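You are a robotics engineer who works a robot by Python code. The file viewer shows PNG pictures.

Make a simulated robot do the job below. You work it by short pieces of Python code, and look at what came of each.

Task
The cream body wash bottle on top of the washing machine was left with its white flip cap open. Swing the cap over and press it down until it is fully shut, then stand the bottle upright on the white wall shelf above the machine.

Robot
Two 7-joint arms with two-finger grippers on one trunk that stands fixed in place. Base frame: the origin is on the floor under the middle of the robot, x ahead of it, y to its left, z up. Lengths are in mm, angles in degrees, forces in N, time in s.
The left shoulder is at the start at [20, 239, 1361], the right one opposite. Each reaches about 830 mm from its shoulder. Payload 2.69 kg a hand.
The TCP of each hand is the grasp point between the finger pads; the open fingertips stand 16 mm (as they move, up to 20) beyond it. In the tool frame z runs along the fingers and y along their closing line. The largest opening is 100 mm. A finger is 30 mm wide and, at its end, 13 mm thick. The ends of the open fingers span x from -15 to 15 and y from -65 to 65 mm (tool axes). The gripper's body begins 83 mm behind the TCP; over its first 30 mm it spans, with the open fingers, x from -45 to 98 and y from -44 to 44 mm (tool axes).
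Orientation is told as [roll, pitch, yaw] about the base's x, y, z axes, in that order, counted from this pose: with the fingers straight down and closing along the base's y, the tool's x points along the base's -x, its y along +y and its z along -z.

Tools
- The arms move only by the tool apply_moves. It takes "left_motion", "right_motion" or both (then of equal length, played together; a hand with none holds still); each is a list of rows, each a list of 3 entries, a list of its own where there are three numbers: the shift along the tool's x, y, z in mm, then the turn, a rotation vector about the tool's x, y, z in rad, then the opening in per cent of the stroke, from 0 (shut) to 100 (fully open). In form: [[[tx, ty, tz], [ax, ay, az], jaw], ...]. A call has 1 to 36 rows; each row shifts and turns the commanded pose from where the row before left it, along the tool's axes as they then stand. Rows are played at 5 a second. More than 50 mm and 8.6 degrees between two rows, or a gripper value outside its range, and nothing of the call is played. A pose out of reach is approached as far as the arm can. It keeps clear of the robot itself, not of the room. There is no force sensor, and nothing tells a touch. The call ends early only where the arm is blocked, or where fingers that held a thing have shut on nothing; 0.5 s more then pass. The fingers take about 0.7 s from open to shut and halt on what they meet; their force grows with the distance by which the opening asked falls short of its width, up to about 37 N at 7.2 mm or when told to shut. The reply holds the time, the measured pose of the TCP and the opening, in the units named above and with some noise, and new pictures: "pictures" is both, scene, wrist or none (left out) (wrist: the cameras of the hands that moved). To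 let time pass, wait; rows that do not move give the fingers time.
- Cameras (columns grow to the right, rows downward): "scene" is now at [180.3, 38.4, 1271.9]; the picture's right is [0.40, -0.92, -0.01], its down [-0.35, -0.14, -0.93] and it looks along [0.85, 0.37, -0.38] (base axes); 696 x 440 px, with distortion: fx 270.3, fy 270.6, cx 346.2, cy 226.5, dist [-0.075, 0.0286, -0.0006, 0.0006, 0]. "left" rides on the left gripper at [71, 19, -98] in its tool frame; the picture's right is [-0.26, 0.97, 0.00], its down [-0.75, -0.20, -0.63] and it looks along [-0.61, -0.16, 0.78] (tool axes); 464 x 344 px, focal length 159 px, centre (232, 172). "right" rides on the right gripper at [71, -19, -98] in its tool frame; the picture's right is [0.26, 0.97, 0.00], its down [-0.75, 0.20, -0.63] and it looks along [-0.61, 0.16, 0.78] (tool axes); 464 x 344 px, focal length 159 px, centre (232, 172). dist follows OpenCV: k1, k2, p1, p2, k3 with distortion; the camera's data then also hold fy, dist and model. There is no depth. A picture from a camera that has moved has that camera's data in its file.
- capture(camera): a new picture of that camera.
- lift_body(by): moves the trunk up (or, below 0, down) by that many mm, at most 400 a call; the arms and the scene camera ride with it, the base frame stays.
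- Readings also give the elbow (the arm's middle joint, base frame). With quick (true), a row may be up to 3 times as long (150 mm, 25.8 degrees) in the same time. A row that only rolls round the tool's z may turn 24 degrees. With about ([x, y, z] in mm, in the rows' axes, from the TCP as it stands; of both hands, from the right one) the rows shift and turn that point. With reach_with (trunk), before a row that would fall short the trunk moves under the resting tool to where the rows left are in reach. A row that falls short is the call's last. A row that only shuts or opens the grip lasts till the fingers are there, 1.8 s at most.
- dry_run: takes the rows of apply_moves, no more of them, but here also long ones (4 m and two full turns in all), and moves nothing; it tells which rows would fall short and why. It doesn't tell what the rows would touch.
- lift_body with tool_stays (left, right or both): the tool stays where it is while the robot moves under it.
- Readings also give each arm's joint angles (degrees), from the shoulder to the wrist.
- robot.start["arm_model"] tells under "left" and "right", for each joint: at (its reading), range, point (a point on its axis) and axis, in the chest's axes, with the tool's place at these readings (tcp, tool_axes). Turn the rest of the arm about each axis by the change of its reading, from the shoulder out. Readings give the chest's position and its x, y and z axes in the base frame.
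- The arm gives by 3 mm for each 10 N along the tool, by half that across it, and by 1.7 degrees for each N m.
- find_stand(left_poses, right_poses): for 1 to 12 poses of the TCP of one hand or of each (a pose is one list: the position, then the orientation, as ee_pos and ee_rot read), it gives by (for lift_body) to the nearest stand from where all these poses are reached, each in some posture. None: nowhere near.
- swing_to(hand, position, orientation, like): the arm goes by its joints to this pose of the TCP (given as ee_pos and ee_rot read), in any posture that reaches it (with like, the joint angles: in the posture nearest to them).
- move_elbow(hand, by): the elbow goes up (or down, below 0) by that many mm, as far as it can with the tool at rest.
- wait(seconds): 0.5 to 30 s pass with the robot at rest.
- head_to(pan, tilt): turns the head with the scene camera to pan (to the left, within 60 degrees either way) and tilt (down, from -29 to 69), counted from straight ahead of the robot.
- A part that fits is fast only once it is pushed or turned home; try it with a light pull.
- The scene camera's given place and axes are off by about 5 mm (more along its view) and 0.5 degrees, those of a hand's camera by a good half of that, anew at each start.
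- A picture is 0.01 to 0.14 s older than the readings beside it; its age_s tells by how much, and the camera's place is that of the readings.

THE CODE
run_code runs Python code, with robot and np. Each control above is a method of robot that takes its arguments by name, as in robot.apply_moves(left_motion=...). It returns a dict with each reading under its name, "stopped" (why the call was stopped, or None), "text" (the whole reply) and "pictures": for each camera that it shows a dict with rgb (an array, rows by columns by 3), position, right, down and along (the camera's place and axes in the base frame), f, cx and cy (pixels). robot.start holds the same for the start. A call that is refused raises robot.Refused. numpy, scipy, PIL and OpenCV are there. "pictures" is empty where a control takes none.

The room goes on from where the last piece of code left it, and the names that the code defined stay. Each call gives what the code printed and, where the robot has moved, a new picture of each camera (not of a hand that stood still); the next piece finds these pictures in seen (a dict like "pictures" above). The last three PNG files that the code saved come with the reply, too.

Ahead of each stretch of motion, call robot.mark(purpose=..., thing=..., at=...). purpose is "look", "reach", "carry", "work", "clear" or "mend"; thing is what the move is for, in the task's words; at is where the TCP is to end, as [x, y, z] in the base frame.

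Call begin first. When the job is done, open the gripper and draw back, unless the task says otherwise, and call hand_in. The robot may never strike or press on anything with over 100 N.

Request:
begin()

```text
The code runs in /workdir/runs/start0.
clock: 0.0
left_ee_pos: [372.0, 220.3, 1590.2]
left_ee_rot: [0.2, 0.1, 0.0]
left_grip_width: 100.0
left_joint angles: [166.8, 22.0, 44.3, 68.7, -28.2, -113.6, 30.6]
left_elbow: [111.1, 340.6, 1653.3]
right_ee_pos: [357.4, -73.6, 1603.5]
right_ee_rot: [-0.1, 0.0, 0.0]
right_grip_width: 99.9
right_joint angles: [164.4, 3.9, 49.1, 57.5, -16.5, -113.5, 40.8]
right_elbow: [123.5, -239.5, 1667.2]
trunk travel left (down, up): [-587.0, 103.0]
chest position: [23.2, 0.0, 1361.2]
chest axes: [[0.9999, 0.0, -0.0172], [0.0, 1.0, 0.0], [0.0172, 0.0, 0.9999]]
head pan, tilt: [23.4, 21.2]
at 0 s; pictures: scene, right, left
```

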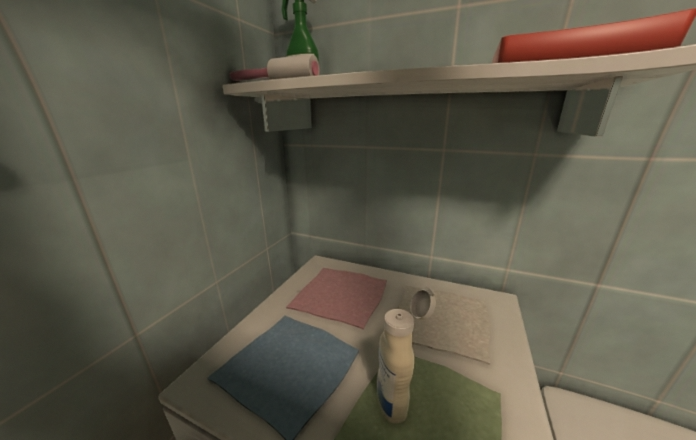

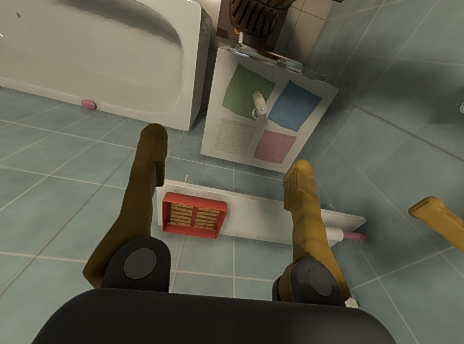

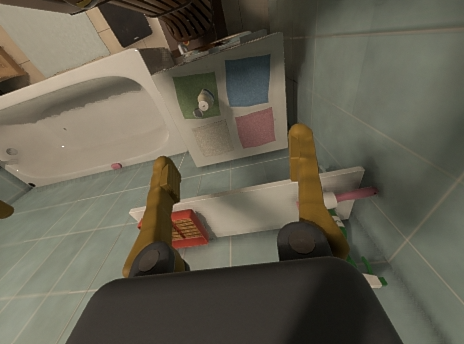

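```python
import cv2, json
from PIL import Image
S=robot.start
print(S.keys())
for k,p in S['pictures'].items():
    print(k,{a:b for a,b in p.items() if a!='rgb'})
print(S['arm_model'])
def crop(p,box,s,name):
    im=Image.fromarray(p['rgb'] if isinstance(p,dict) else p).crop(box)
    im=im.resize((im.width*s,im.height*s),Image.BICUBIC); im.save(name)
crop(S['pictures']['scene'],(350,275,470,435),7,'a.png')
crop(S['pictures']['left'],(160,60,250,150),10,'b.png')
crop(S['pictures']['right'],(220,60,310,150),10,'c.png')
```

```text
dict_keys(['stopped', 'text', 'clock', 'left_ee_pos', 'left_ee_rot', 'left_grip_width', 'left_joint angles', 'left_elbow', 'right_ee_pos', 'right_ee_rot', 'right_grip_width', 'right_joint angles', 'right_elbow', 'trunk travel left (down, up)', 'chest position', 'chest axes', 'head pan, tilt', 'pictures', 'arm_model'])
scene {'position': array([ 180.3,   38.4, 1271.9]), 'right': array([ 0.3977, -0.9175, -0.0068]), 'down': array([-0.348 , -0.144 , -0.9264]), 'along': array([ 0.849 ,  0.3708, -0.3765]), 'f': 270.3, 'cx': 346.2, 'cy': 226.5, 'fy': 270.6, 'dist': array([-0.075 ,  0.0286, -0.0006,  0.0006,  0.    ]), 'model': 'radial', 'age_s': 0.112}
right {'position': array([ 287.7,  -92. , 1701.3]), 'right': array([-0.2576,  0.9662, -0.0022]), 'down': array([0.7507, 0.2017, 0.6291]), 'along': array([ 0.6083,  0.1604, -0.7774]), 'f': 159.1, 'cx': 232.0, 'cy': 172.0, 'age_s': 0.108}
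left {'position': array([ 303.2,  236.4, 1688.3]), 'right': array([0.258 , 0.9661, 0.0042]), 'down': array([ 0.7504, -0.203 ,  0.629 ]), 'along': array([ 0.6085, -0.1592, -0.7774]), 'f': 159.1, 'cx': 232.0, 'cy': 172.0, 'age_s': 0.096}
{'left': {'at': [166.8, 21.96, 44.27, 68.66, -28.16, -113.61, 30.56], 'range': [[-66.0, 170.0], [-23.0, 147.0], [-147.0, 147.0], [2.0, 144.0], [-164.0, 164.0], [-115.0, 115.0], [-172.0, 172.0]], 'point': [[-3.4, 169.7, 0.4], [-3.4, 238.8, 0.4], [15.6, 274.9, 88.1], [82.2, 340.2, 295.7], [153.3, 313.0, 360.2], [310.0, 218.5, 446.5], [311.9, 218.7, 391.5]], 'axis': [[0.0, -1.0, 0.0], [-0.9774, 0.0, 0.2116], [-0.1963, -0.3739, -0.9065], [0.6255, 0.6642, -0.4094], [-0.7748, 0.4668, -0.4264], [-0.5081, -0.8611, -0.0197], [-0.0345, -0.0025, 0.9994]], 'slides': [False, False, False, False, False, False, False], 'tcp': [317.1, 219.0, 241.6], 'tool_axes': [[-0.9994, 0.0001, -0.0345], [0.0, 1.0, 0.0025], [0.0345, 0.0025, -0.9994]]}, 'right': {'at': [164.38, 3.93, 49.11, 57.47, -16.5, -113.52, 40.76], 'range': [[-66.0, 170.0], [-23.0, 147.0], [-147.0, 147.0], [2.0, 144.0], [-164.0, 164.0], [-115.0, 115.0], [-172.0, 172.0]], 'point': [[-3.4, -169.8, 0.4], [-3.4, -238.9, 0.4], [21.0, -245.5, 93.8], [97.0, -238.6, 308.2], [157.8, -195.3, 374.3], [295.5, -74.1, 459.6], [297.5, -74.2, 404.7]], 'axis': [[0.0, -1.0, 0.0], [0.9675, 0.0, -0.2527], [0.2521, -0.0685, 0.9653], [-0.7201, 0.6531, 0.2344], [0.6806, 0.599, 0.4218], [0.6521, -0.7578, 0.024], [0.0347, -0.0018, -0.9994]], 'slides': [False, False, False, False, False, False, False], 'tcp': [302.7, -74.4, 254.8], 'tool_axes': [[-0.9994, 0.0005, -0.0347], [0.0006, 1.0, -0.0017], [0.0347, -0.0018, -0.9994]]}}
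at 0 s; pictures: a.png, b.png, c.png
```

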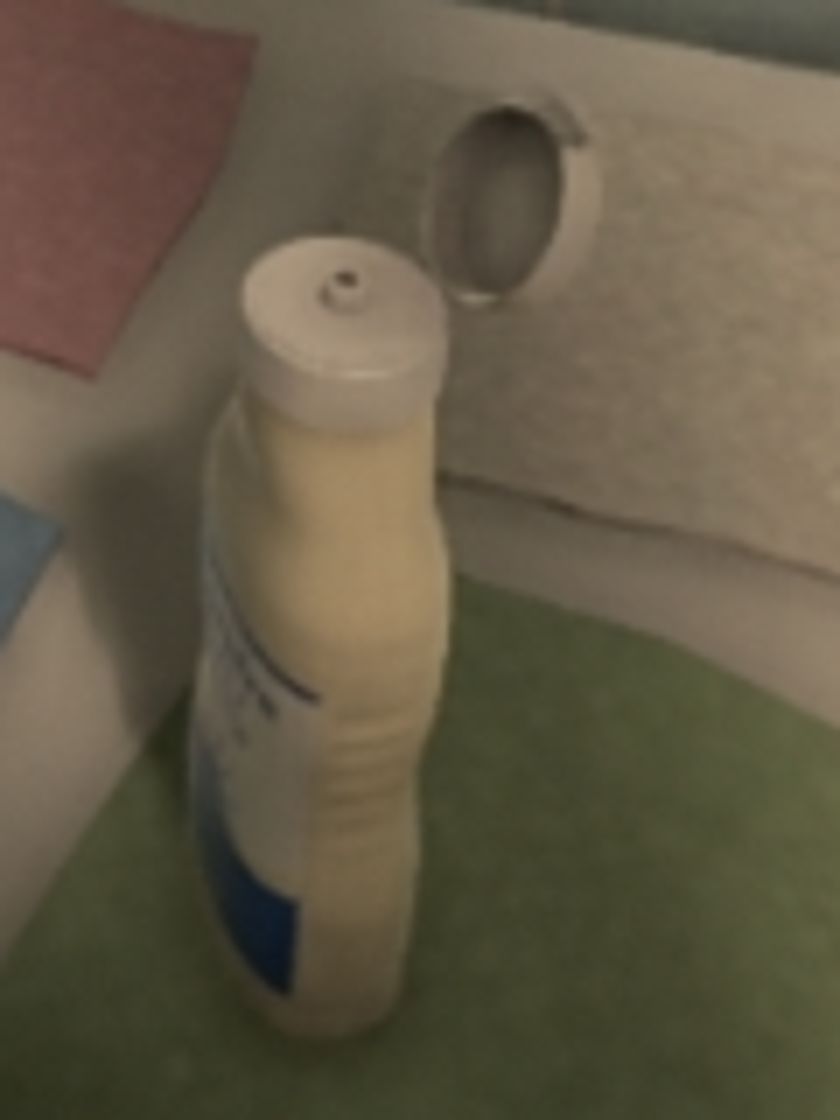

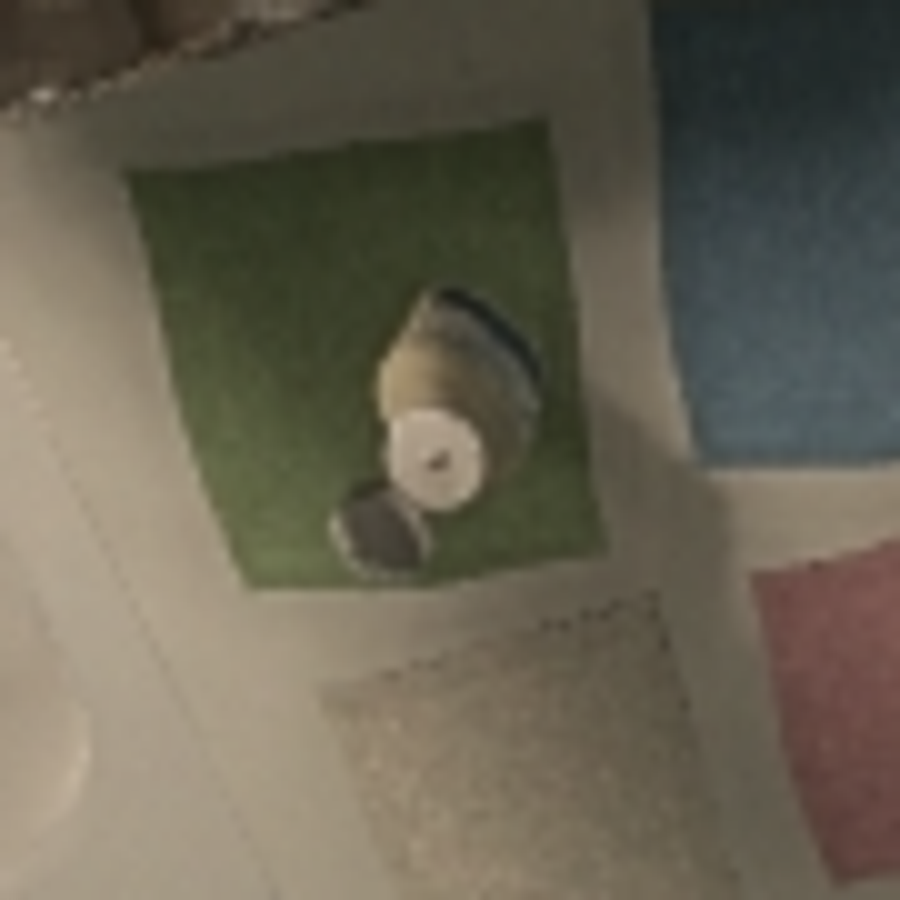

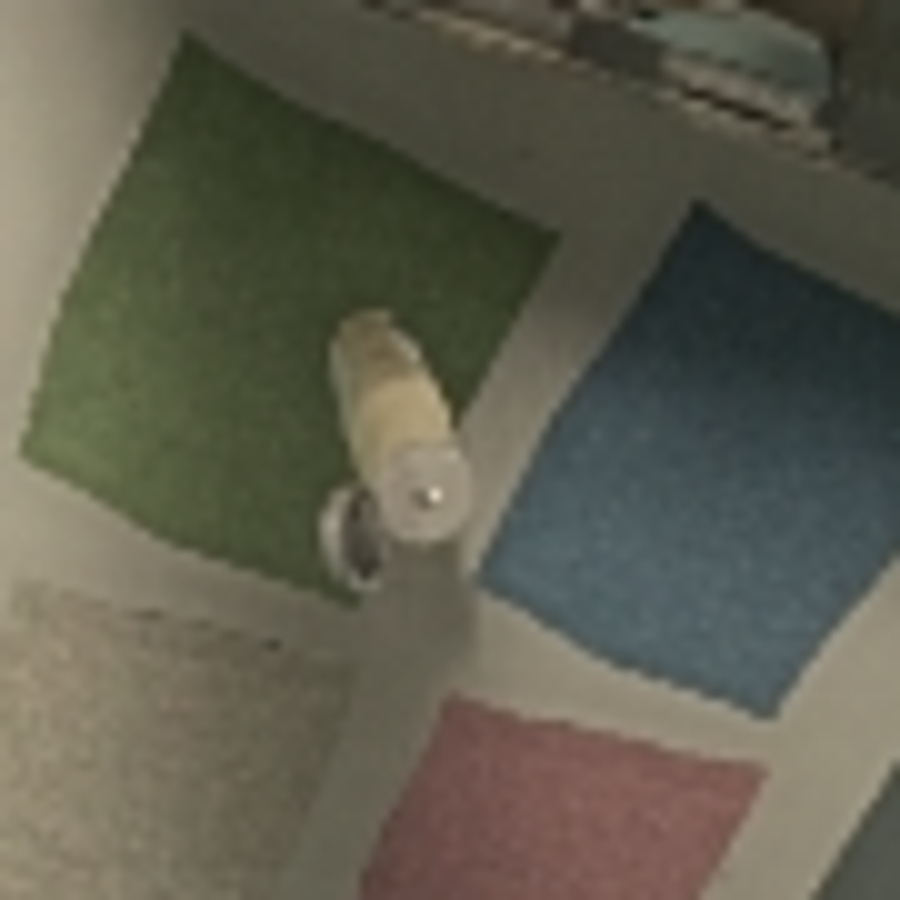

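```python
from scipy.spatial.transform import Rotation as Rot
from scipy.optimize import least_squares
np.set_printoptions(precision=2,suppress=True,linewidth=150)
def ray(p,uv):
    u,v=uv
    if 'dist' in p:
        K=np.array([[p['f'],0,p['cx']],[0,p['fy'],p['cy']],[0,0,1]])
        x,y=cv2.undistortPoints(np.array([[[u-.5,v-.5]]],float),K,np.array(p['dist']))[0,0]
    else:
        x,y=(u-p['cx'])/p['f'],(v-p['cy'])/p['f']
    d=x*np.array(p['right'])+y*np.array(p['down'])+np.array(p['along'])
    return np.array(p['position'],float),d/np.linalg.norm(d)
def proj(p,X):
    X=np.atleast_2d(np.array(X,float))-np.array(p['position'])
    c=np.c_[X@p['right'],X@p['down'],X@p['along']]
    if 'dist' in p:
        K=np.array([[p['f'],0,p['cx']],[0,p['fy'],p['cy']],[0,0,1]])
        return cv2.projectPoints(c,np.zeros(3),np.zeros(3),K,np.array(p['dist']))[0][:,0]+.5
    return c[:,:2]/c[:,2:]*p['f']+[p['cx'],p['cy']]
def tri(*obs):
    A=np.zeros((3,3));b=np.zeros(3)
    for p,uv in obs:
        o,d=ray(p,uv);M=np.eye(3)-np.outer(d,d);A+=M;b+=M@o
    X=np.linalg.solve(A,b)
    return X,[np.round(proj(p,X)[0]-uv,1) for p,uv in obs]
def onz(p,uv,z):
    o,d=ray(p,uv);return o+d*(z-o[2])/d[2]
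P0=S['pictures'];sc,L,R=P0['scene'],P0['left'],P0['right']
a=lambda x,y:(350+x/7,275+y/7); b=lambda x,y:(160+x/10,60+y/10); c=lambda x,y:(220+x/10,60+y/10)
print('spout',tri((sc,a(345,279)),(L,b(440,463)),(R,c(431,497))))
print('top ctr',tri((sc,a(345,303)),(L,b(436,460)),(R,c(427,495))))
print('lid ctr',tri((sc,a(495,202)),(L,b(380,530)),(R,c(359,537))))
print('green far right',tri((sc,(501,393)),(L,b(250,587)),(R,c(20,455))))
print('blue',tri((sc,(359,351)),(L,b(695,465)),(R,c(478,578))))
print('pink',tri((sc,(363,329)),(R,c(453,692))))
def up(p,s,name):
    im=Image.fromarray(p['rgb']); im=im.point(lambda v:int(255*(v/255)**0.7)); im.resize((im.width*s,im.height*s),Image.BICUBIC).save(name)
up(sc,2,'a.png');up(L,3,'b.png');up(R,3,'c.png')
```

```text
spout (array([ 459.86,   84.53, 1038.16]), [array([2.4, 0.1]), array([ 0.2, -0.6]), array([0.2, 0.4])])
top ctr (array([ 459.77,   83.38, 1033.69]), [array([ 3. , -0.3]), array([ 0.5, -0.6]), array([0.2, 0.1])])
lid ctr (array([ 475.7 ,   58.5 , 1052.66]), [array([ 4.8, -0.5]), array([ 1. , -0.4]), array([ 0.5, -0.3])])
green far right (array([537.65, -76.26, 866.5 ]), [array([2.5, 1.8]), array([0.1, 0.2]), array([0.6, 0.3])])
blue (array([535.04, 167.12, 868.25]), [array([ 1.4, -0.7]), array([ 0.4, -0.5]), array([-0.1, -0. ])])
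pink (array([602.69, 185.18, 855.11]), [array([0.7, 0.3]), array([0.3, 0.1])])
at 0 s; pictures: a.png, b.png, c.png
```

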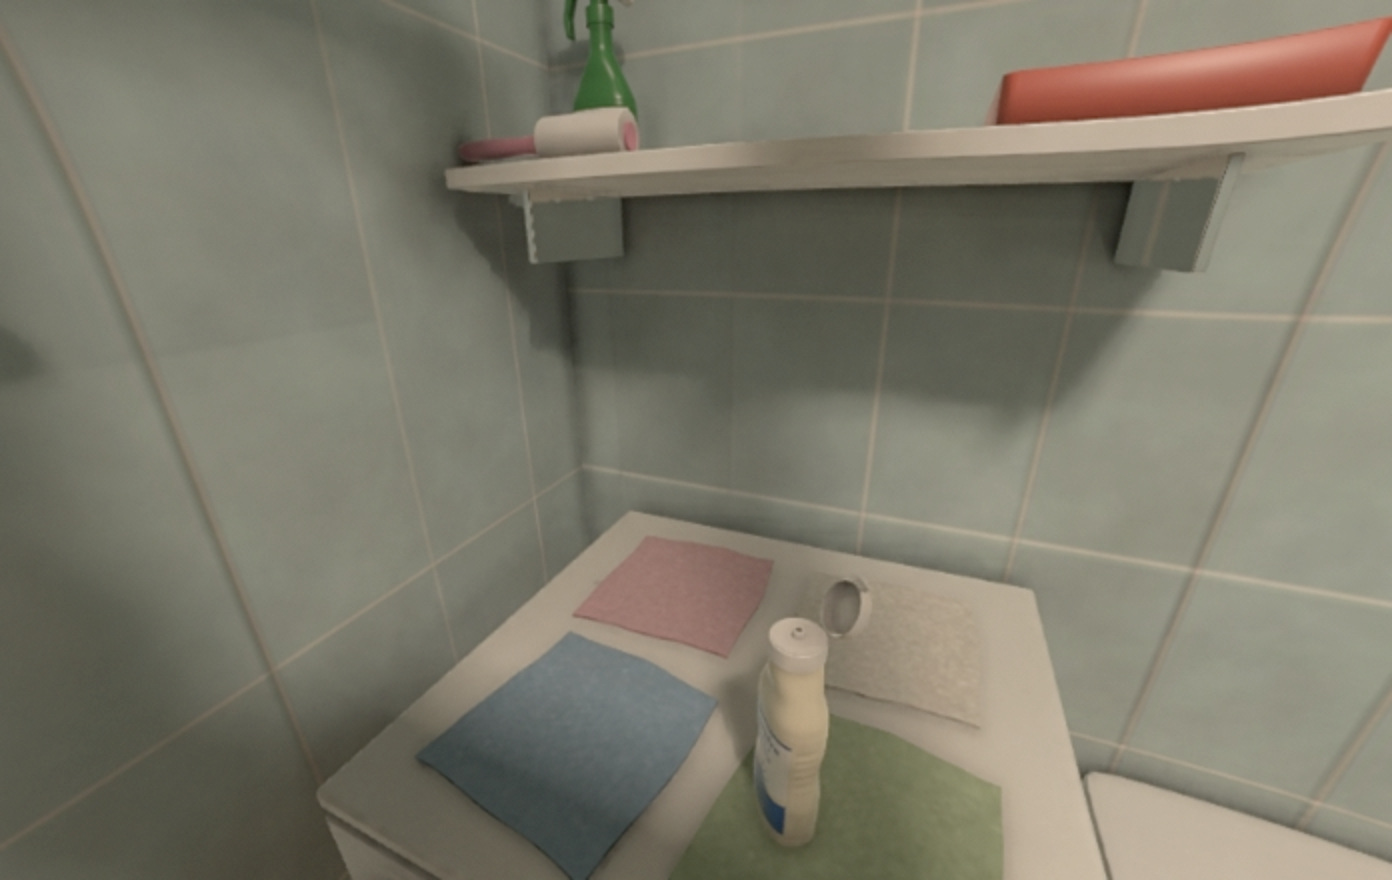

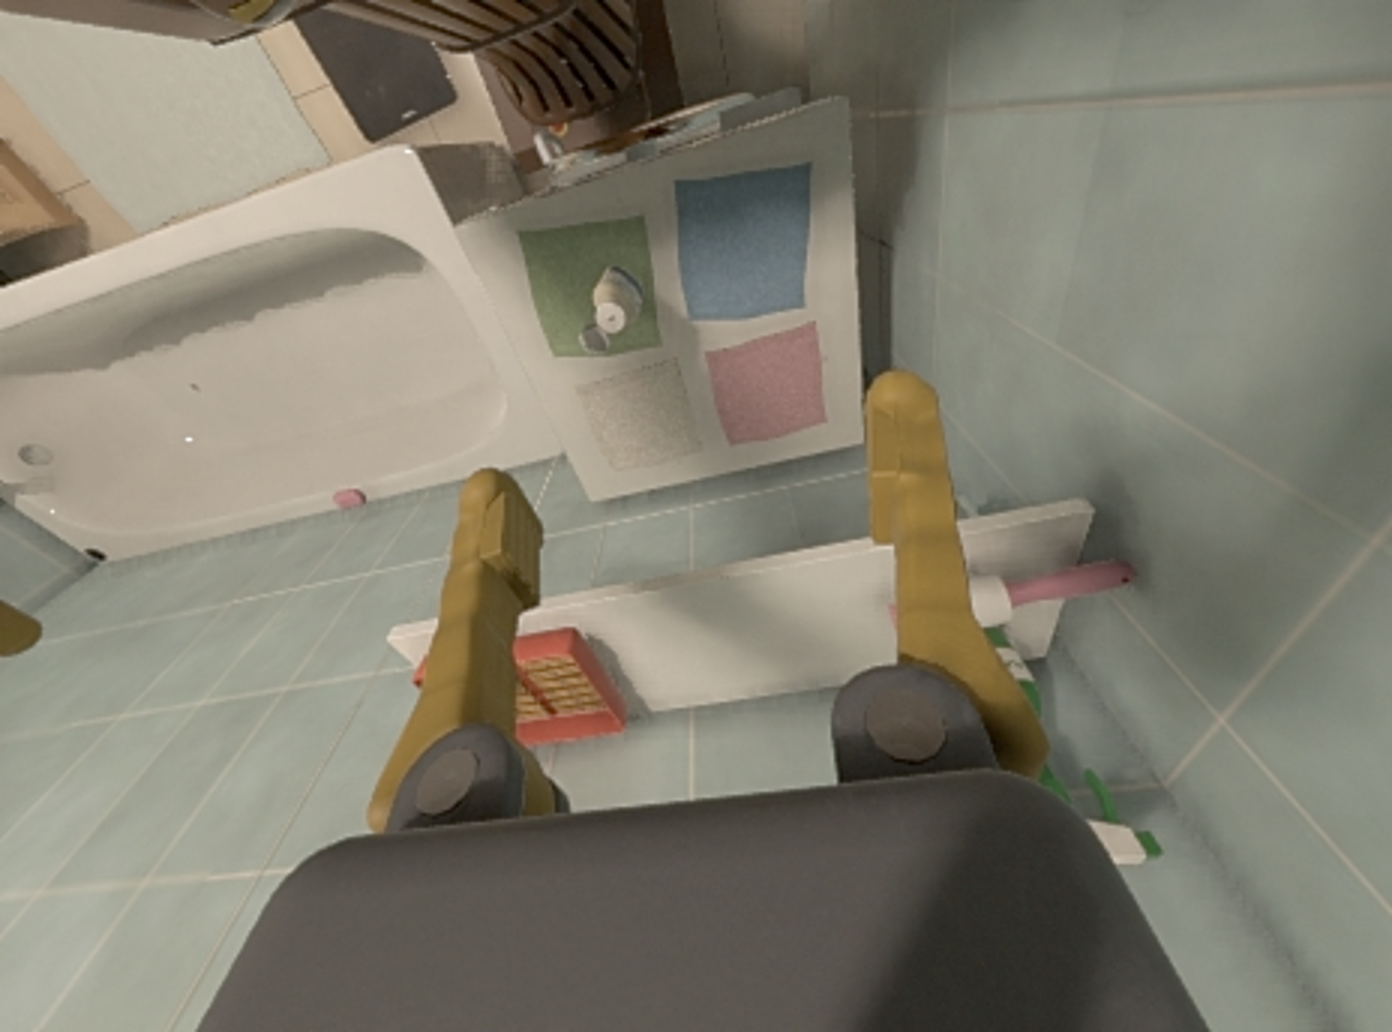

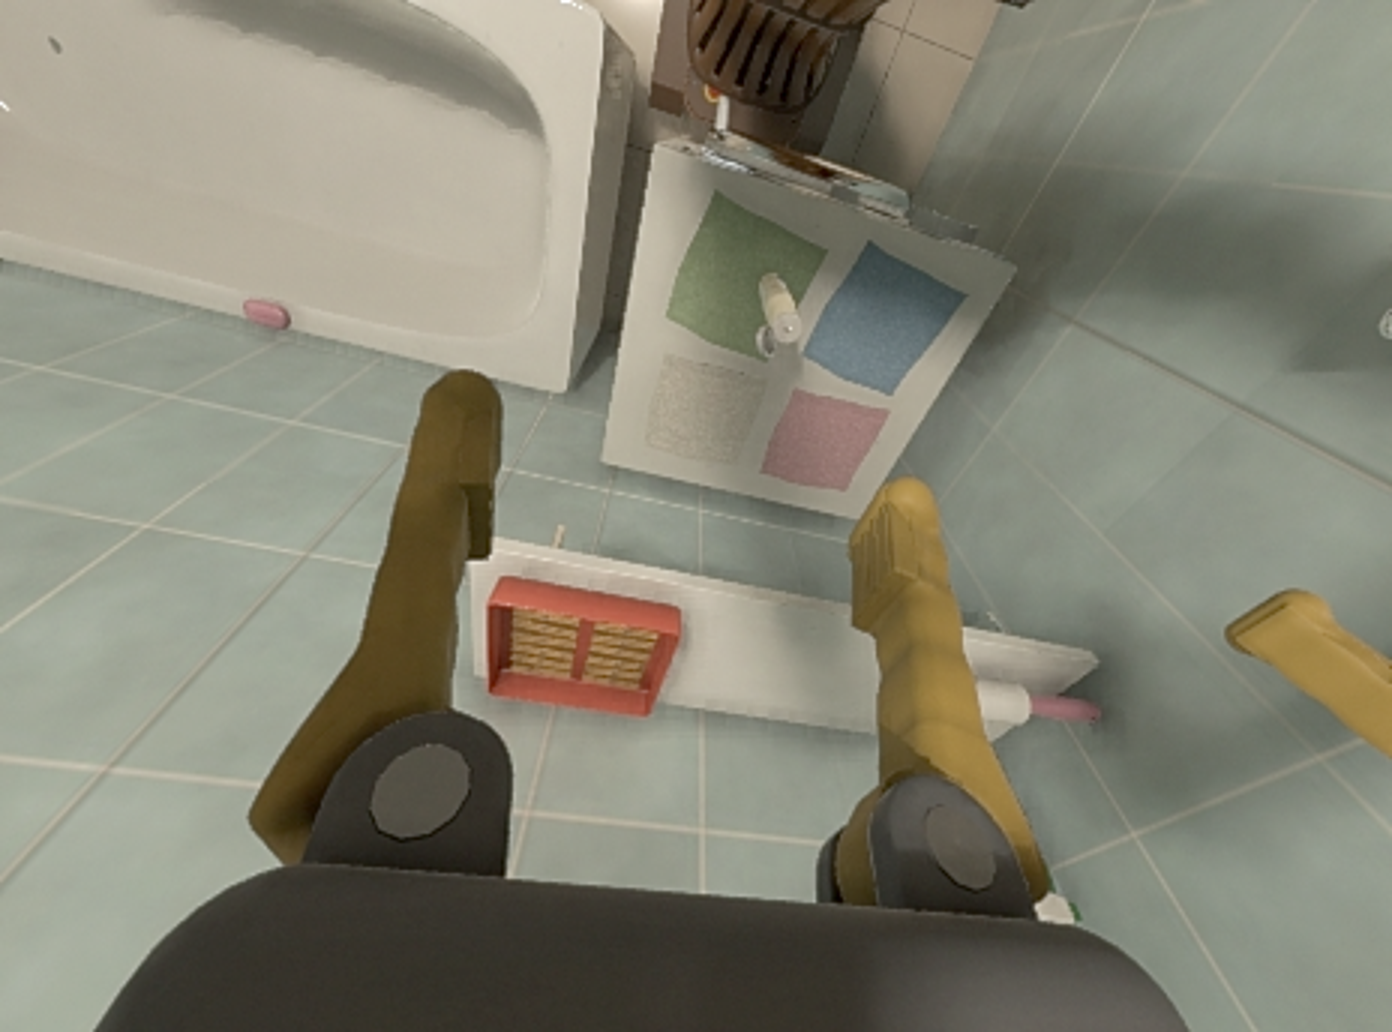

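```python
def cap(cam,n=6):
    ps=[robot.capture(camera=cam)['pictures'][cam] for i in range(n)]
    p=dict(ps[-1]); p['rgb']=np.mean([q['rgb'].astype(float) for q in ps],0).round().astype(np.uint8)
    for k in ['position','right','down','along']: p[k]=np.mean([q[k] for q in ps],0)
    return p
sc=cap('scene');L=cap('left');R=cap('right')
r=robot.capture(camera='scene');print(r['text'])
for p in (sc,L,R):print({a:b for a,b in p.items() if a!='rgb'})
s2=lambda x,y:(x/2,y/2); s3=lambda x,y:(x/3,y/3)
pts={'mach back right':((sc,s2(1032,590)),(L,s3(592,501)),(R,s3(602,462))),
'mach back left':((sc,s2(632,511)),(L,s3(863,443))),
'mach front left':((sc,s2(318,793)),(L,s3(848,99)),(R,s3(1016,268))),
'shelf front left top':((sc,s2(446,170)),(L,s3(1094,510)),(R,s3(1099,661))),
'shelf front right top':((L,s3(388,638)),(R,s3(470,553))),
'roller end':((sc,s2(460,152)),(L,s3(1136,572)),(R,s3(1101,713))),
'tray left front top':((sc,s2(1005,74)),(L,s3(572,645)),(R,s3(680,630))),
'tray left back top':((L,s3(624,732)),(R,s3(648,716))),
'blue FL':((sc,s2(418,755)),(L,s3(811,163)),(R,s3(966,294))),
'blue BL':((sc,s2(571,632)),(L,s3(803,307)),(R,s3(892,394))),
'pink BL':((sc,s2(647,536)),(L,s3(826,421)),(R,s3(846,490))),
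'pink BR':((sc,s2(774,560)),(L,s3(730,444)),(R,s3(761,472))),
'pink FR':((sc,s2(727,656)),(L,s3(706,352)),(R,s3(795,389))),
'pink FL':((sc,s2(574,615)),(L,s3(816,321)),(R,s3(889,410))),
}
for k,v in pts.items(): print(k,*tri(*v))
```

```text
taken
{'position': array([ 180.3,   38.4, 1271.9]), 'right': array([ 0.4 , -0.92, -0.01]), 'down': array([-0.35, -0.14, -0.93]), 'along': array([ 0.85,  0.37, -0.38]), 'f': 270.3, 'cx': 346.2, 'cy': 226.5, 'fy': 270.6, 'dist': array([-0.07,  0.03, -0.  ,  0.  ,  0.  ]), 'model': 'radial', 'age_s': 0.112}
{'position': array([ 303.2,  236.4, 1688.3]), 'right': array([0.26, 0.97, 0.  ]), 'down': array([ 0.75, -0.2 ,  0.63]), 'along': array([ 0.61, -0.16, -0.78]), 'f': 159.1, 'cx': 232.0, 'cy': 172.0, 'age_s': 0.096}
{'position': array([ 287.7,  -92. , 1701.3]), 'right': array([-0.26,  0.97, -0.  ]), 'down': array([0.75, 0.2 , 0.63]), 'along': array([ 0.61,  0.16, -0.78]), 'f': 159.1, 'cx': 232.0, 'cy': 172.0, 'age_s': 0.108}
mach back right [ 856.81 -140.17  857.54] [array([2.8, 0.8]), array([0.4, 0.3]), array([ 0.7, -0.1])]
mach back left [857.1  439.59 856.51] [array([ 1.2, -0.4]), array([ 0.5, -0.6])]
mach front left [323.1  443.7  853.25] [array([ 0.5, -1.6]), array([ 0.5, -0.9]), array([-0.8, -0.1])]
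shelf front left top [ 657.97  527.29 1345.71] [array([ 2.4, -1.2]), array([ 2.8, -1. ]), array([-1. , -0.9])]
shelf front right top [ 658.22 -225.55 1350.51] [array([0.1, 1.9]), array([ 0.7, -2.1])]
roller end [ 721.15  564.17 1373.89] [array([ 2.8, -1.6]), array([ 4.1, -1.1]), array([-1.5, -1.4])]
tray left front top [ 684.25    2.43 1383.35] [array([ 5.8, -0.1]), array([0.8, 1.5]), array([ 2.1, -1.1])]
tray left back top [ 854.21   -3.6  1391.97] [array([0. , 0.7]), array([ 0.1, -0.7])]
blue FL [377.69 385.76 864.45] [array([ 0.3, -0.6]), array([ 0.1, -0.7]), array([-0.4,  0.2])]
blue BL [563.4  353.63 868.2 ] [array([ 0.9, -1.1]), array([ 0.6, -0.8]), array([-0.5, -0.1])]
pink BL [785.35 372.64 865.33] [array([ 1.6, -0.7]), array([ 0.8, -0.4]), array([-0. , -0.4])]
pink BR [787.64 182.3  868.13] [array([1.6, 0. ]), array([0.4, 0.1]), array([ 0.4, -0.3])]
pink FR [599.91 181.06 863.25] [array([ 1.6, -0.2]), array([0.4, 0.1]), array([ 0.3, -0.4])]
pink FL [595.93 372.01 859.99] [array([ 1.3, -0.4]), array([ 0.4, -0.4]), array([ 0.1, -0.2])]
at 0 s; pictures: none, as the robot has not moved
```

```python
AM=S['arm_model']
def fk(hand,q,st=None,full=False):
    st=st or S
    m=AM[hand];T=np.eye(4);P=[]
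    for i in range(7):
        ax=np.array(m['axis'][i]);ax=ax/np.linalg.norm(ax);pt=np.array(m['point'][i])
        P.append(T[:3,:3]@pt+T[:3,3])
        Ri=Rot.from_rotvec(ax*np.radians(q[i]-m['at'][i])).as_matrix()
        Ti=np.eye(4);Ti[:3,:3]=Ri;Ti[:3,3]=pt-Ri@pt;T=T@Ti
    C=np.array(st['chest axes']).T;c0=np.array(st['chest position'])
    p=C@(T[:3,:3]@np.array(m['tcp'])+T[:3,3])+c0
    Rm=C@T[:3,:3]@np.array(m['tool_axes']).T
    if full: return p,Rm,np.array(P)@C.T+c0
    return p,Rm
R0=np.diag([-1.,1,-1])
def rpy2R(r): return Rot.from_euler('xyz',r,degrees=True).as_matrix()@R0
def R2rpy(M): return Rot.from_matrix(M@R0.T).as_euler('xyz',degrees=True)
for h in ('left','right'):
    print(h,fk(h,S[h+'_joint angles'],full=True))
    print(fk(h,[0,0,0,0,0,0,0],full=True))
    print(fk(h,[0,0,0,90,0,0,0],full=True))
# bundle adjust
pts['spout']=((sc,a(345,279)),(L,b(440,463)),(R,c(431,497)))
pts['top']=((sc,a(345,303)),(L,b(436,460)),(R,c(427,495)))
pts['lid']=((sc,a(495,202)),(L,b(380,530)),(R,c(359,537)))
pts['green']=((sc,(501,393)),(L,b(250,587)),(R,c(20,455)))
pts['blue']=((sc,(359,351)),(L,b(695,465)),(R,c(478,578)))
def pert(p,d):
    q=dict(p);M=np.array([p['right'],p['down'],p['along']]).T
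    M2=M@Rot.from_rotvec(np.radians(d[3:])).as_matrix()
    q['position']=np.array(p['position'])+M@d[:3];q['right'],q['down'],q['along']=M2.T
    return q
cams=[sc,L,R];idx=lambda p:[i for i,q in enumerate(cams) if q is p][0]
names=list(pts);X0=np.array([tri(*pts[k])[0] for k in names])
sig=np.array([[3,3,5,.3,.3,.3],[1.8,1.8,2.5,.2,.2,.2],[1.8,1.8,2.5,.2,.2,.2]])
def res(v):
    D=v[:18].reshape(3,6);X=v[18:].reshape(-1,3);cs=[pert(p,d) for p,d in zip(cams,D)]
    r=[(D/sig).ravel()]
    for k,x in zip(names,X):
        for p,uv in pts[k]: r.append((proj(cs[idx(p)],x)[0]-uv)/0.6)
    return np.concatenate(r)
o=least_squares(res,np.r_[np.zeros(18),X0.ravel()],loss='soft_l1')
D=o.x[:18].reshape(3,6);print(D)
for k,x in zip(names,o.x[18:].reshape(-1,3)):print(k,x)
print(np.abs(o.fun).mean())
```

```text
left (array([ 344.41,  219.14, 1597.24]), array([[-1.  , -0.  ,  0.02],
       [-0.  ,  1.  ,  0.  ],
       [-0.02,  0.  , -1.  ]]), array([[  19.81,  169.7 , 1361.66],
       [  19.81,  238.8 , 1361.66],
       [  40.31,  274.96, 1449.  ],
       [ 110.45,  340.4 , 1655.39],
       [ 182.65,  313.18, 1718.66],
       [ 340.79,  218.62, 1802.24],
       [ 341.75,  218.82, 1747.22]]))
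(array([ 19.94, 238.58, 536.6 ]), array([[-1.,  0.,  0.],
       [ 0.,  1., -0.],
       [-0., -0., -1.]]), array([[  19.81,  169.7 , 1361.66],
       [  19.81,  238.8 , 1361.66],
       [  19.79,  238.72, 1264.93],
       [  -9.73,  238.75, 1039.25],
       [  19.88,  238.73,  943.96],
       [  19.94,  238.64,  741.64],
       [  19.91,  238.69,  686.6 ]]))
(array([-512.38,  238.69, 1009.58]), array([[-0.,  0., -1.],
       [ 0.,  1.,  0.],
       [ 1., -0., -0.]]), array([[  19.81,  169.7 , 1361.66],
       [  19.81,  238.8 , 1361.66],
       [  19.79,  238.72, 1264.93],
       [  -9.73,  238.75, 1039.25],
       [-105.02,  238.76, 1009.65],
       [-307.34,  238.71, 1009.58],
       [-362.38,  238.76, 1009.61]]))
right (array([ 330.19,  -74.22, 1610.65]), array([[-1.  ,  0.  ,  0.02],
       [ 0.  ,  1.  , -0.  ],
       [-0.02, -0.  , -1.  ]]), array([[  19.81, -169.8 , 1361.66],
       [  19.81, -238.9 , 1361.66],
       [  45.78, -245.45, 1454.64],
       [ 125.39, -238.43, 1667.74],
       [ 187.31, -195.07, 1732.74],
       [ 326.46,  -73.78, 1815.55],
       [ 327.53,  -73.91, 1760.62]]))
(array([  19.8 , -238.8 ,  536.78]), array([[-1.,  0., -0.],
       [-0.,  1.,  0.],
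       [ 0.,  0., -1.]]), array([[  19.81, -169.8 , 1361.66],
       [  19.81, -238.9 , 1361.66],
       [  19.8 , -238.87, 1264.89],
       [  -9.82, -238.82, 1039.24],
       [  19.79, -238.83,  944.03],
       [  19.74, -238.81,  741.72],
       [  19.81, -238.87,  686.78]]))
(array([-512.28, -238.83, 1009.61]), array([[ 0.,  0., -1.],
       [-0.,  1., -0.],
       [ 1., -0.,  0.]]), array([[  19.81, -169.8 , 1361.66],
       [  19.81, -238.9 , 1361.66],
       [  19.8 , -238.87, 1264.89],
       [  -9.82, -238.82, 1039.24],
       [-105.03, -238.83, 1009.63],
       [-307.35, -238.84, 1009.68],
       [-362.29, -238.9 , 1009.61]]))
[[ 5.49 -0.28 -3.91  0.02  0.18  0.59]
 [ 0.7   0.44 -4.28 -0.09  0.1  -0.17]
 [ 0.24 -0.79  5.71  0.06 -0.08  0.05]]
mach back right [ 861.44 -143.75  851.43]
mach back left [864.27 440.67 852.63]
mach front left [323.97 444.49 850.59]
shelf front left top [ 659.21  523.78 1347.69]
shelf front right top [ 658.06 -224.07 1353.53]
roller end [ 721.87  559.94 1375.41]
tray left front top [ 684.85   -0.92 1383.91]
tray left back top [ 858.33   -3.75 1389.74]
blue FL [379.48 386.   862.19]
blue BL [566.67 353.65 863.58]
pink BL [789.23 372.57 861.68]
pink BR [791.3  180.52 864.65]
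pink FR [602.77 179.95 858.88]
pink FL [598.41 371.86 857.88]
spout [ 461.7    81.83 1035.86]
top [ 461.6    81.26 1030.52]
lid [ 478.43   57.66 1048.2 ]
green [538.87 -79.14 863.59]
blue [538.12 165.9  862.12]
0.3812154838708929
at 0 s; pictures: none, as the robot has not moved
```

```python
scc,Lc,Rc=[pert(p,d) for p,d in zip(cams,D)]
# cap top outline in the scene picture
top_px=[a(243,295),a(258,262),a(295,241),a(335,236),a(380,244),a(420,268),a(446,308),a(432,348),a(395,370),a(355,375),a(305,364),a(262,334)]
Q=np.array([onz(scc,u,1030.5) for u in top_px])
o=least_squares(lambda v:np.hypot(Q[:,0]-v[0],Q[:,1]-v[1])-v[2],[460,80,19]);print('cap',o.x,o.fun)
print('bottom near',[onz(scc,a(*u),860) for u in [(262,1015),(290,1036),(330,1040),(370,1028),(398,1000)]])
for z in (930,950,970):
    print(z,np.array([onz(Lc,b(*u),z)[:2] for u in [(440,287),(490,310),(535,365),(541,410),(520,460),(490,485),(380,385),(395,345)]]).tolist())
print('label top corner',onz(scc,a(322,700),965))
# walls
print('corner tile',tri((scc,s2(583,466)),(Rc,s3(935,560))))
print('left wall crossing',tri((scc,s2(273,671)),(Rc,s3(1071,321)),(Lc,s3(872,116))))
print('left wall crossing2',tri((scc,s2(434,564)),(Rc,s3(992,430)),(Lc,s3(938,276))))
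print('left wall crossing3',tri((scc,s2(477,38)),(Rc,s3(1133,835)),(Lc,s3(1222,720))))
print('back wall crossing',tri((scc,s2(863,513)),(Rc,s3(701,511)),(Lc,s3(692,505))))
print('slat thing',tri((Rc,s3(712,93)),(Lc,s3(558,128))))
crop(L,(130,0,260,70),8,'b.png');crop(R,(200,0,330,70),8,'c.png')
```

```text
cap [461.77  81.46  18.83] [ 0.02 -0.08  0.06  0.2   0.21 -0.33 -0.1  -0.14  0.17  0.31  0.05 -0.38]
bottom near [array([432.74,  80.74, 860.  ]), array([430.68,  74.1 , 860.  ]), array([433.01,  66.09, 860.  ]), array([438.6 ,  58.84, 860.  ]), array([446.66,  54.58, 860.  ])]
930 [[419.7595611728922, 83.93652034679192], [433.8409748696859, 101.72866314942436], [460.0103527174331, 113.43564762310494], [478.6610100412703, 109.89487603258456], [496.8722019782658, 93.48776942291943], [503.9178297521854, 76.27507792507575], [450.15894387569523, 43.58206390079633], [436.41828580776564, 56.35144659911046]]
950 [[416.6450164687134, 87.97206916336057], [430.35679252101636, 105.2971675415042], [455.83922320609105, 116.69684322800481], [474.00030006664304, 113.24901702624875], [491.7334475234531, 97.2725975883898], [498.5941273006455, 80.511739896271], [446.24641422070175, 48.67691873212959], [432.86644894906, 61.11110464950684]]
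970 [[413.5304717645346, 92.00761797992925], [426.8726101723468, 108.86567193358403], [451.668093694749, 119.95803883290466], [469.3395900920158, 116.60315801991293], [486.5946930686404, 101.0574257538602], [493.2704248491055, 84.74840186746627], [442.33388456570833, 53.77177356346283], [429.31461209035433, 65.8707626999032]]
label top corner [428.92  73.55 965.  ]
corner tile (array([877.05, 574.44, 923.81]), [array([-9. , -4.3]), array([-5.6, -1.3])])
left wall crossing (array([342.74, 449.84, 989.94]), [array([  5.4, -11.9]), array([-3.1, -5.5]), array([ 4.5, -1.1])])
left wall crossing2 (array([565.01, 550.21, 904.5 ]), [array([0.7, 0.1]), array([ 0.5, -0.5]), array([-0. ,  0.6])])
left wall crossing3 (array([ 767.61,  553.53, 1499.16]), [array([0.4, 0.4]), array([ 0.5, -0.1]), array([-0. ,  0.5])])
back wall crossing (array([889.17,  77.74, 907.12]), [array([0.5, 0.1]), array([ 0.2, -0.2]), array([0.1, 0.2])])
slat thing (array([216.78, -76.59, 217.53]), [array([-0. ,  0.1]), array([-0. , -0.1])])
at 0 s; pictures: b.png, c.png
```

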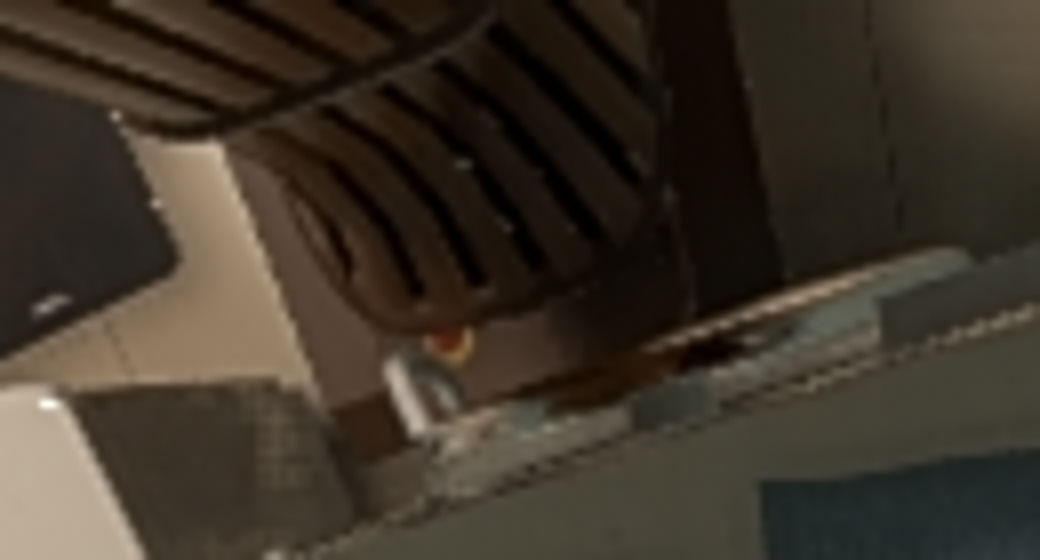

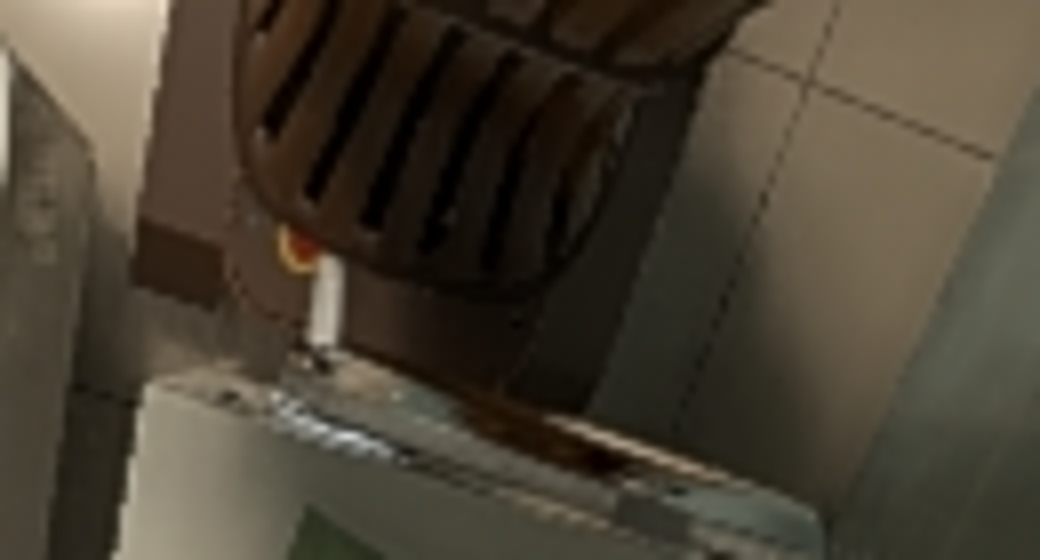

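```python
from scipy.spatial.transform import Slerp
o_,d_=ray(Rc,(462,108));print('hook',[o_+d_*(y-o_[1])/d_[1] for y in (500,550)])
o_,d_=ray(scc,(3,178));print('shadow',o_+d_*(552-o_[1])/d_[1])
def Rside(psi,th):
    psi,th=np.radians([psi,th]);z=np.array([np.cos(psi)*np.cos(th),np.sin(psi)*np.cos(th),-np.sin(th)])
    x=np.array([np.cos(psi)*np.sin(th),np.sin(psi)*np.sin(th),np.cos(th)]);return np.c_[x,np.cross(z,x),z]
def rows_from(p0,Rm0,poses):
    rows=[];p,M=np.array(p0,float),Rm0
    for q,N,j in poses:
        rows.append([(M.T@(np.array(q)-p)).tolist(),Rot.from_matrix(M.T@N).as_rotvec().tolist(),float(j)]);p,M=np.array(q,float),N
    return rows
def pose(st,h): return np.array(st[h+'_ee_pos'],float),rpy2R(st[h+'_ee_rot'])
def line(p0,M0,p1,M1,n,j0,j1=None):
    j1=j0 if j1 is None else j1
    sl=Slerp([0,1],Rot.from_matrix([M0,M1]))
    return [(np.array(p0)+(np.array(p1)-p0)*t,sl(t).as_matrix(),j0+(j1-j0)*t) for t in np.arange(1,n+1)/n]
st=S
B=np.array([461.7,81.4,945])
for th in (0,15,25):
    Rg=Rside(33,th);pre=B-90*Rg[:,2]
    p0,M0=pose(st,'right')
    print(th,R2rpy(Rg),np.degrees(Rot.from_matrix(Rg@M0.T).as_rotvec()))
    ps=line(p0,M0,pre,Rg,22,100)+line(pre,Rg,B,Rg,3,100)
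    r=robot.dry_run(right_motion=rows_from(p0,M0,ps));print(r['text'])
print(r.keys())
```

```text
hook [array([ 264.56,  500.  , 1281.81]), array([ 262.37,  550.  , 1246.74])]
shadow [ 306.5   552.   1215.16]
solution.py:74: UserWarning: Gimbal lock detected. Setting third angle to zero since it is not possible to uniquely determine all angles.
0 [147.  90.   0.] [ 108.6    32.07 -108.6 ]
every row is in reach
15 [   0.   75. -147.] [  92.29   27.22 -120.26]
every row is in reach
25 [   0.   65. -147.] [  80.86   23.83 -126.89]
every row is in reach
dict_keys(['stopped', 'text', 'every row is in reach', 'pictures'])
at 0 s; pictures: scene
```

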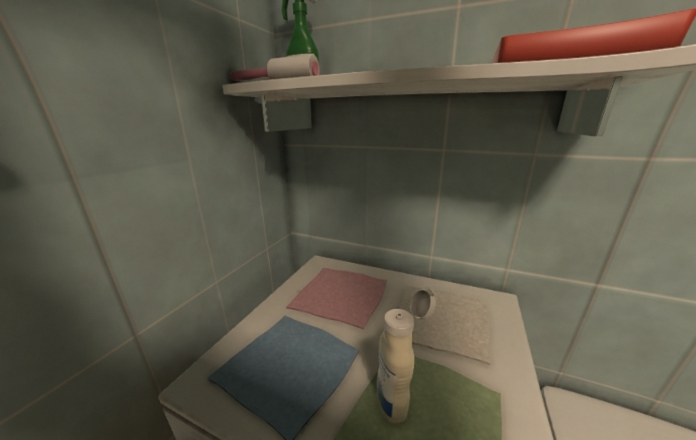

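```python
TILT=Rot.from_rotvec([0,0.0172,0]).as_matrix()
def fk2(h,q):
    p,M,P=fk(h,q,S,True);return TILT@p,TILT@M,P@TILT.T
def ik(h,q0,p,M):
    lo,hi=np.array(AM[h]['range']).T
    def f(q):
        a_,B_,_=fk2(h,q);return np.r_[a_-p,300*Rot.from_matrix(B_@M.T).as_rotvec(),0.05*(q-q0)]
    o=least_squares(f,np.clip(q0,lo+.1,hi-.1),bounds=(lo,hi));return o.x,np.linalg.norm(o.fun[:6])
def sim(h,q,ps,every=3):
    out=[]
    for i,(p,M,j) in enumerate(ps):
        q,e=ik(h,np.array(q,float),p,M);P=fk2(h,q)[2];out.append((q,P,p))
        if i%every==0 or i==len(ps)-1: print(i,np.round(p),np.round(q),'e%.0f'%e,'elb',np.round(P[3]),'wr',np.round(P[5]))
    return out
def bez(P,t):
    P=[np.array(p,float) for p in P]
    while len(P)>1:P=[(1-t)*u+t*v for u,v in zip(P[:-1],P[1:])]
    return P[0]
def ease(n,r=.2):
    t=(np.arange(n)+.5)/n;v=np.minimum(1,np.minimum(t,1-t)/r);s=np.cumsum(v);return s/s[-1]
def curve(P,M0,M1,n,j0,j1=None,rot=(0,1),r=.2):
    j1=j0 if j1 is None else j1
    tt=np.linspace(0,1,300);C=np.array([bez(P,t) for t in tt]);l=np.r_[0,np.cumsum(np.linalg.norm(np.diff(C,axis=0),axis=1))]
    sl=Slerp([0,1],Rot.from_matrix([M0,M1]));out=[]
    for s in ease(n,r):
        out.append((bez(P,np.interp(s*l[-1],l,tt)),sl(np.clip((s-rot[0])/(rot[1]-rot[0]),0,1)).as_matrix(),j0+(j1-j0)*min(1,s)))
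    return out
def mx(rows): return max(np.linalg.norm(r[0]) for r in rows),np.degrees(max(np.linalg.norm(r[1]) for r in rows))
Rg=Rside(33,10);pre=B-85*Rg[:,2]
p0,M0=pose(st,'right')
psR=curve([p0,[440,-110,1300],[345,-40,1020],pre],M0,Rg,26,100,rot=(0,.95))
rowsR=rows_from(p0,M0,psR);print(mx(rowsR))
Rs=Rside(27,10);SH=np.array([745,140,1440])
ps2=line(pre,Rg,B,Rg,2,100)+curve([B,B+[0,0,250],[470,40,1520],[600,70,1490],SH+[0,0,15]],Rg,Rs,8,0)
oR=sim('right',st['right_joint angles'],psR+ps2,2)
print(robot.dry_run(right_motion=rows_from(p0,M0,psR+ps2))['text'])
pl,Ml=pose(st,'left');RL=rpy2R([0,0,-56])
psL=curve([pl,[440,230,1400],[470,110,1200]],Ml,RL,26,100,0)
rowsL=rows_from(pl,Ml,psL)
ps3=line(psL[-1][0],RL,[500,22,1045],RL,4,0)+line(np.array([500,22,1045]),RL,[458,87,1055],RL,3,0)
oL=sim('left',st['left_joint angles'],psL+ps3,2)
print(robot.dry_run(left_motion=rows_from(pl,Ml,psL+ps3))['text'])
print(robot.dry_run(left_motion=rowsL,right_motion=rowsR)['text'])
```

```text
(np.float64(32.39271873512688), np.float64(7.837721173739805))
0 [ 358.  -74. 1601.] [ 165.    4.   49.   59.  -16. -112.   42.] e0 elb [ 153. -242. 1666.] wr [ 359.  -75. 1805.]
2 [ 364.  -77. 1576.] [ 165.    8.   48.   67.  -14. -105.   46.] e0 elb [ 151. -262. 1665.] wr [ 368.  -92. 1781.]
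4 [ 375.  -81. 1528.] [166.  14.  44.  80. -10. -91.  54.] e0 elb [ 148. -298. 1661.] wr [ 382. -124. 1728.]
6 [ 384.  -83. 1464.] [166.  21.  39.  96.  -7. -73.  61.] e0 elb [ 147. -338. 1651.] wr [ 389. -161. 1653.]
8 [ 390.  -83. 1399.] [164.  27.  34. 110.  -4. -53.  66.] e0 elb [ 153. -370. 1636.] wr [ 385. -193. 1573.]
10 [ 393.  -80. 1335.] [159.  33.  30. 122.  -1. -32.  68.] e0 elb [ 171. -400. 1612.] wr [ 370. -215. 1487.]
12 [ 392.  -74. 1270.] [148.  40.  30. 132.   1. -10.  66.] e0 elb [ 206. -433. 1563.] wr [ 347. -226. 1400.]
14 [ 389.  -64. 1206.] [125.  48.  39. 138.  -4.  12.  66.] e0 elb [ 245. -467. 1470.] wr [ 317. -225. 1311.]
16 [ 385.  -51. 1143.] [ 96.  51.  51. 138. -21.  31.  75.] e0 elb [ 265. -475. 1361.] wr [ 285. -210. 1225.]
18 [ 380.  -33. 1081.] [ 72.  45.  59. 132. -38.  46.  87.] e0 elb [ 270. -451. 1268.] wr [ 252. -181. 1142.]
20 [ 378.   -8. 1021.] [ 55.  36.  63. 120. -49.  59.  99.] e0 elb [ 261. -406. 1189.] wr [ 224. -136. 1065.]
22 [383.  17. 979.] [ 46.  27.  67. 108. -54.  66. 108.] e0 elb [ 248. -361. 1142.] wr [ 213.  -92. 1014.]
24 [390.  34. 962.] [ 45.  23.  67. 102. -54.  65. 110.] e0 elb [ 249. -341. 1133.] wr [221. -76. 997.]
26 [427.  59. 952.] [ 46.  18.  69.  93. -52.  60. 113.] e0 elb [ 260. -313. 1133.] wr [257. -51. 988.]
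28 [462.  81. 980.] [ 51.  15.  72.  92. -46.  58. 110.] e0 elb [ 280. -296. 1147.] wr [ 292.  -28. 1016.]
30 [ 471.   72. 1197.] [ 72.  21.  83. 122. -13.  72.  89.] e0 elb [ 337. -327. 1256.] wr [ 298.  -31. 1232.]
32 [ 528.   68. 1411.] [ 96.  20. 101. 115.  24.  70.  76.] e0 elb [ 354. -324. 1392.] wr [ 352.  -30. 1447.]
34 [ 714.  126. 1462.] [101.  -2. 102.  55.  39.  40.  52.] e0 elb [ 358. -196. 1421.] wr [ 534.   33. 1498.]
35 [ 745.  140. 1455.] [101. -12. 103.  35.  46.  31.  40.] e0 elb [ 347. -144. 1421.] wr [ 565.   48. 1491.]
right hand would fall short: row 36 (row 36: the arm is stretched; short by 7.0 mm and 0.0 degrees; the last pose is in reach with the trunk moved by 100.0 mm; with reach_with the robot looks for a place from which the rows are in reach)
0 [ 373.  220. 1588.] [ 167.   22.   44.   69.  -28. -113.   30.] e0 elb [ 139.  342. 1653.] wr [ 373.  220. 1793.]
2 [ 378.  221. 1574.] [ 166.   24.   44.   72.  -29. -111.   29.] e0 elb [ 141.  349. 1649.] wr [ 378.  220. 1779.]
4 [ 388.  221. 1544.] [ 165.   26.   45.   78.  -31. -106.   27.] e0 elb [ 147.  361. 1643.] wr [ 388.  220. 1749.]
6 [ 400.  218. 1505.] [ 162.   28.   45.   84.  -33. -100.   24.] e0 elb [ 156.  372. 1633.] wr [ 401.  218. 1710.]
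8 [ 412.  213. 1466.] [160.  30.  45.  89. -36. -95.  21.] e0 elb [ 169.  380. 1624.] wr [ 412.  213. 1671.]
10 [ 423.  205. 1428.] [156.  30.  46.  94. -38. -89.  18.] e0 elb [ 184.  383. 1615.] wr [ 423.  205. 1633.]
12 [ 432.  195. 1390.] [152.  30.  46.  97. -41. -84.  15.] e0 elb [ 200.  383. 1605.] wr [ 433.  195. 1595.]
14 [ 441.  183. 1352.] [148.  29.  46.  99. -44. -79.  12.] e0 elb [ 219.  379. 1594.] wr [ 441.  183. 1557.]
16 [ 450.  168. 1315.] [144.  28.  46. 101. -47. -74.   9.] e0 elb [ 239.  371. 1583.] wr [ 450.  168. 1520.]
18 [ 457.  152. 1278.] [139.  26.  47. 101. -49. -69.   7.] e0 elb [ 260.  359. 1570.] wr [ 457.  152. 1483.]
20 [ 463.  134. 1242.] [134.  23.  47. 101. -52. -65.   4.] e0 elb [ 280.  345. 1555.] wr [ 463.  134. 1447.]
22 [ 468.  119. 1215.] [130.  20.  47. 100. -54. -63.   2.] e0 elb [ 296.  331. 1542.] wr [ 468.  119. 1420.]
24 [ 470.  111. 1202.] [128.  19.  47.  99. -55. -61.   1.] e0 elb [ 303.  324. 1534.] wr [ 470.  111. 1407.]
26 [ 478.   88. 1161.] [123.  14.  46.  96. -57. -57.   3.] e0 elb [ 323.  298. 1513.] wr [ 478.   88. 1366.]
28 [ 492.   44. 1084.] [112.   5.  45.  86. -59. -53.   5.] e0 elb [ 352.  247. 1458.] wr [ 493.   44. 1289.]
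30 [ 486.   44. 1048.] [109.   4.  43.  85. -62. -49.   7.] e0 elb [ 357.  240. 1439.] wr [ 486.   44. 1253.]
32 [ 458.   87. 1055.] [114.  10.  39.  98. -65. -44.  11.] e0 elb [ 348.  275. 1465.] wr [ 458.   87. 1260.]
every row is in reach
every row is in reach
at 0 s; pictures: scene
```

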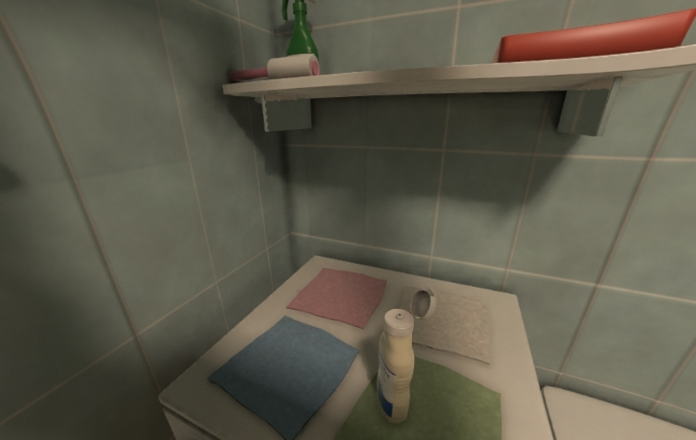

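```python
HOV=np.array([500,28,1160.])
psL=curve([pl,[440,220,1400],[495,60,1280],HOV],Ml,RL,26,100)
jl=[100]*12+[75,50,25]+[0]*11
psL=[(p,M,j) for (p,M,_),j in zip(psL,jl)]
rowsL=rows_from(pl,Ml,psL);print(mx(rowsL))
d=robot.dry_run(left_motion=rowsL,right_motion=rowsR);print(d['text'])
if 'every row is in reach' in d['text']:
    robot.mark(purpose='reach',thing='cream body wash bottle',at=pre.tolist())
    st=robot.apply_moves(left_motion=rowsL,right_motion=rowsR,pictures='both');print(st['text'])
    cmd={'left':psL[-1][:2],'right':psR[-1][:2]}
```

```text
(np.float64(23.86031820509716), np.float64(2.691323715733635))
every row is in reach
clock: 6.6
left_ee_pos: [498.3, 26.8, 1159.7]
left_ee_rot: [-0.2, 0.0, -55.8]
left_grip_width: 0.0
left_joint angles: [119.9, 3.6, 47.6, 83.0, -50.5, -59.7, 1.0]
left_elbow: [310.3, 238.2, 1504.1]
right_ee_pos: [389.7, 35.7, 960.9]
right_ee_rot: [0.6, 80.1, -146.7]
right_grip_width: 99.9
right_joint angles: [37.5, 25.2, 77.0, 101.9, -57.3, 58.4, 105.0]
right_elbow: [198.5, -350.7, 1115.0]
left joints allow a turn about the tool's z of: [180.0, -160.0]
right joints allow a turn about the tool's z of: [170.0, -290.0]
trunk travel left (down, up): [-587.0, 103.0]
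chest position: [23.0, 0.1, 1361.3]
chest axes: [[0.9999, 0.0002, -0.0171], [-0.0002, 1.0, 0.0], [0.0171, 0.0001, 0.9999]]
head pan, tilt: [23.4, 21.2]
at 7 s; pictures: scene, right, left
```

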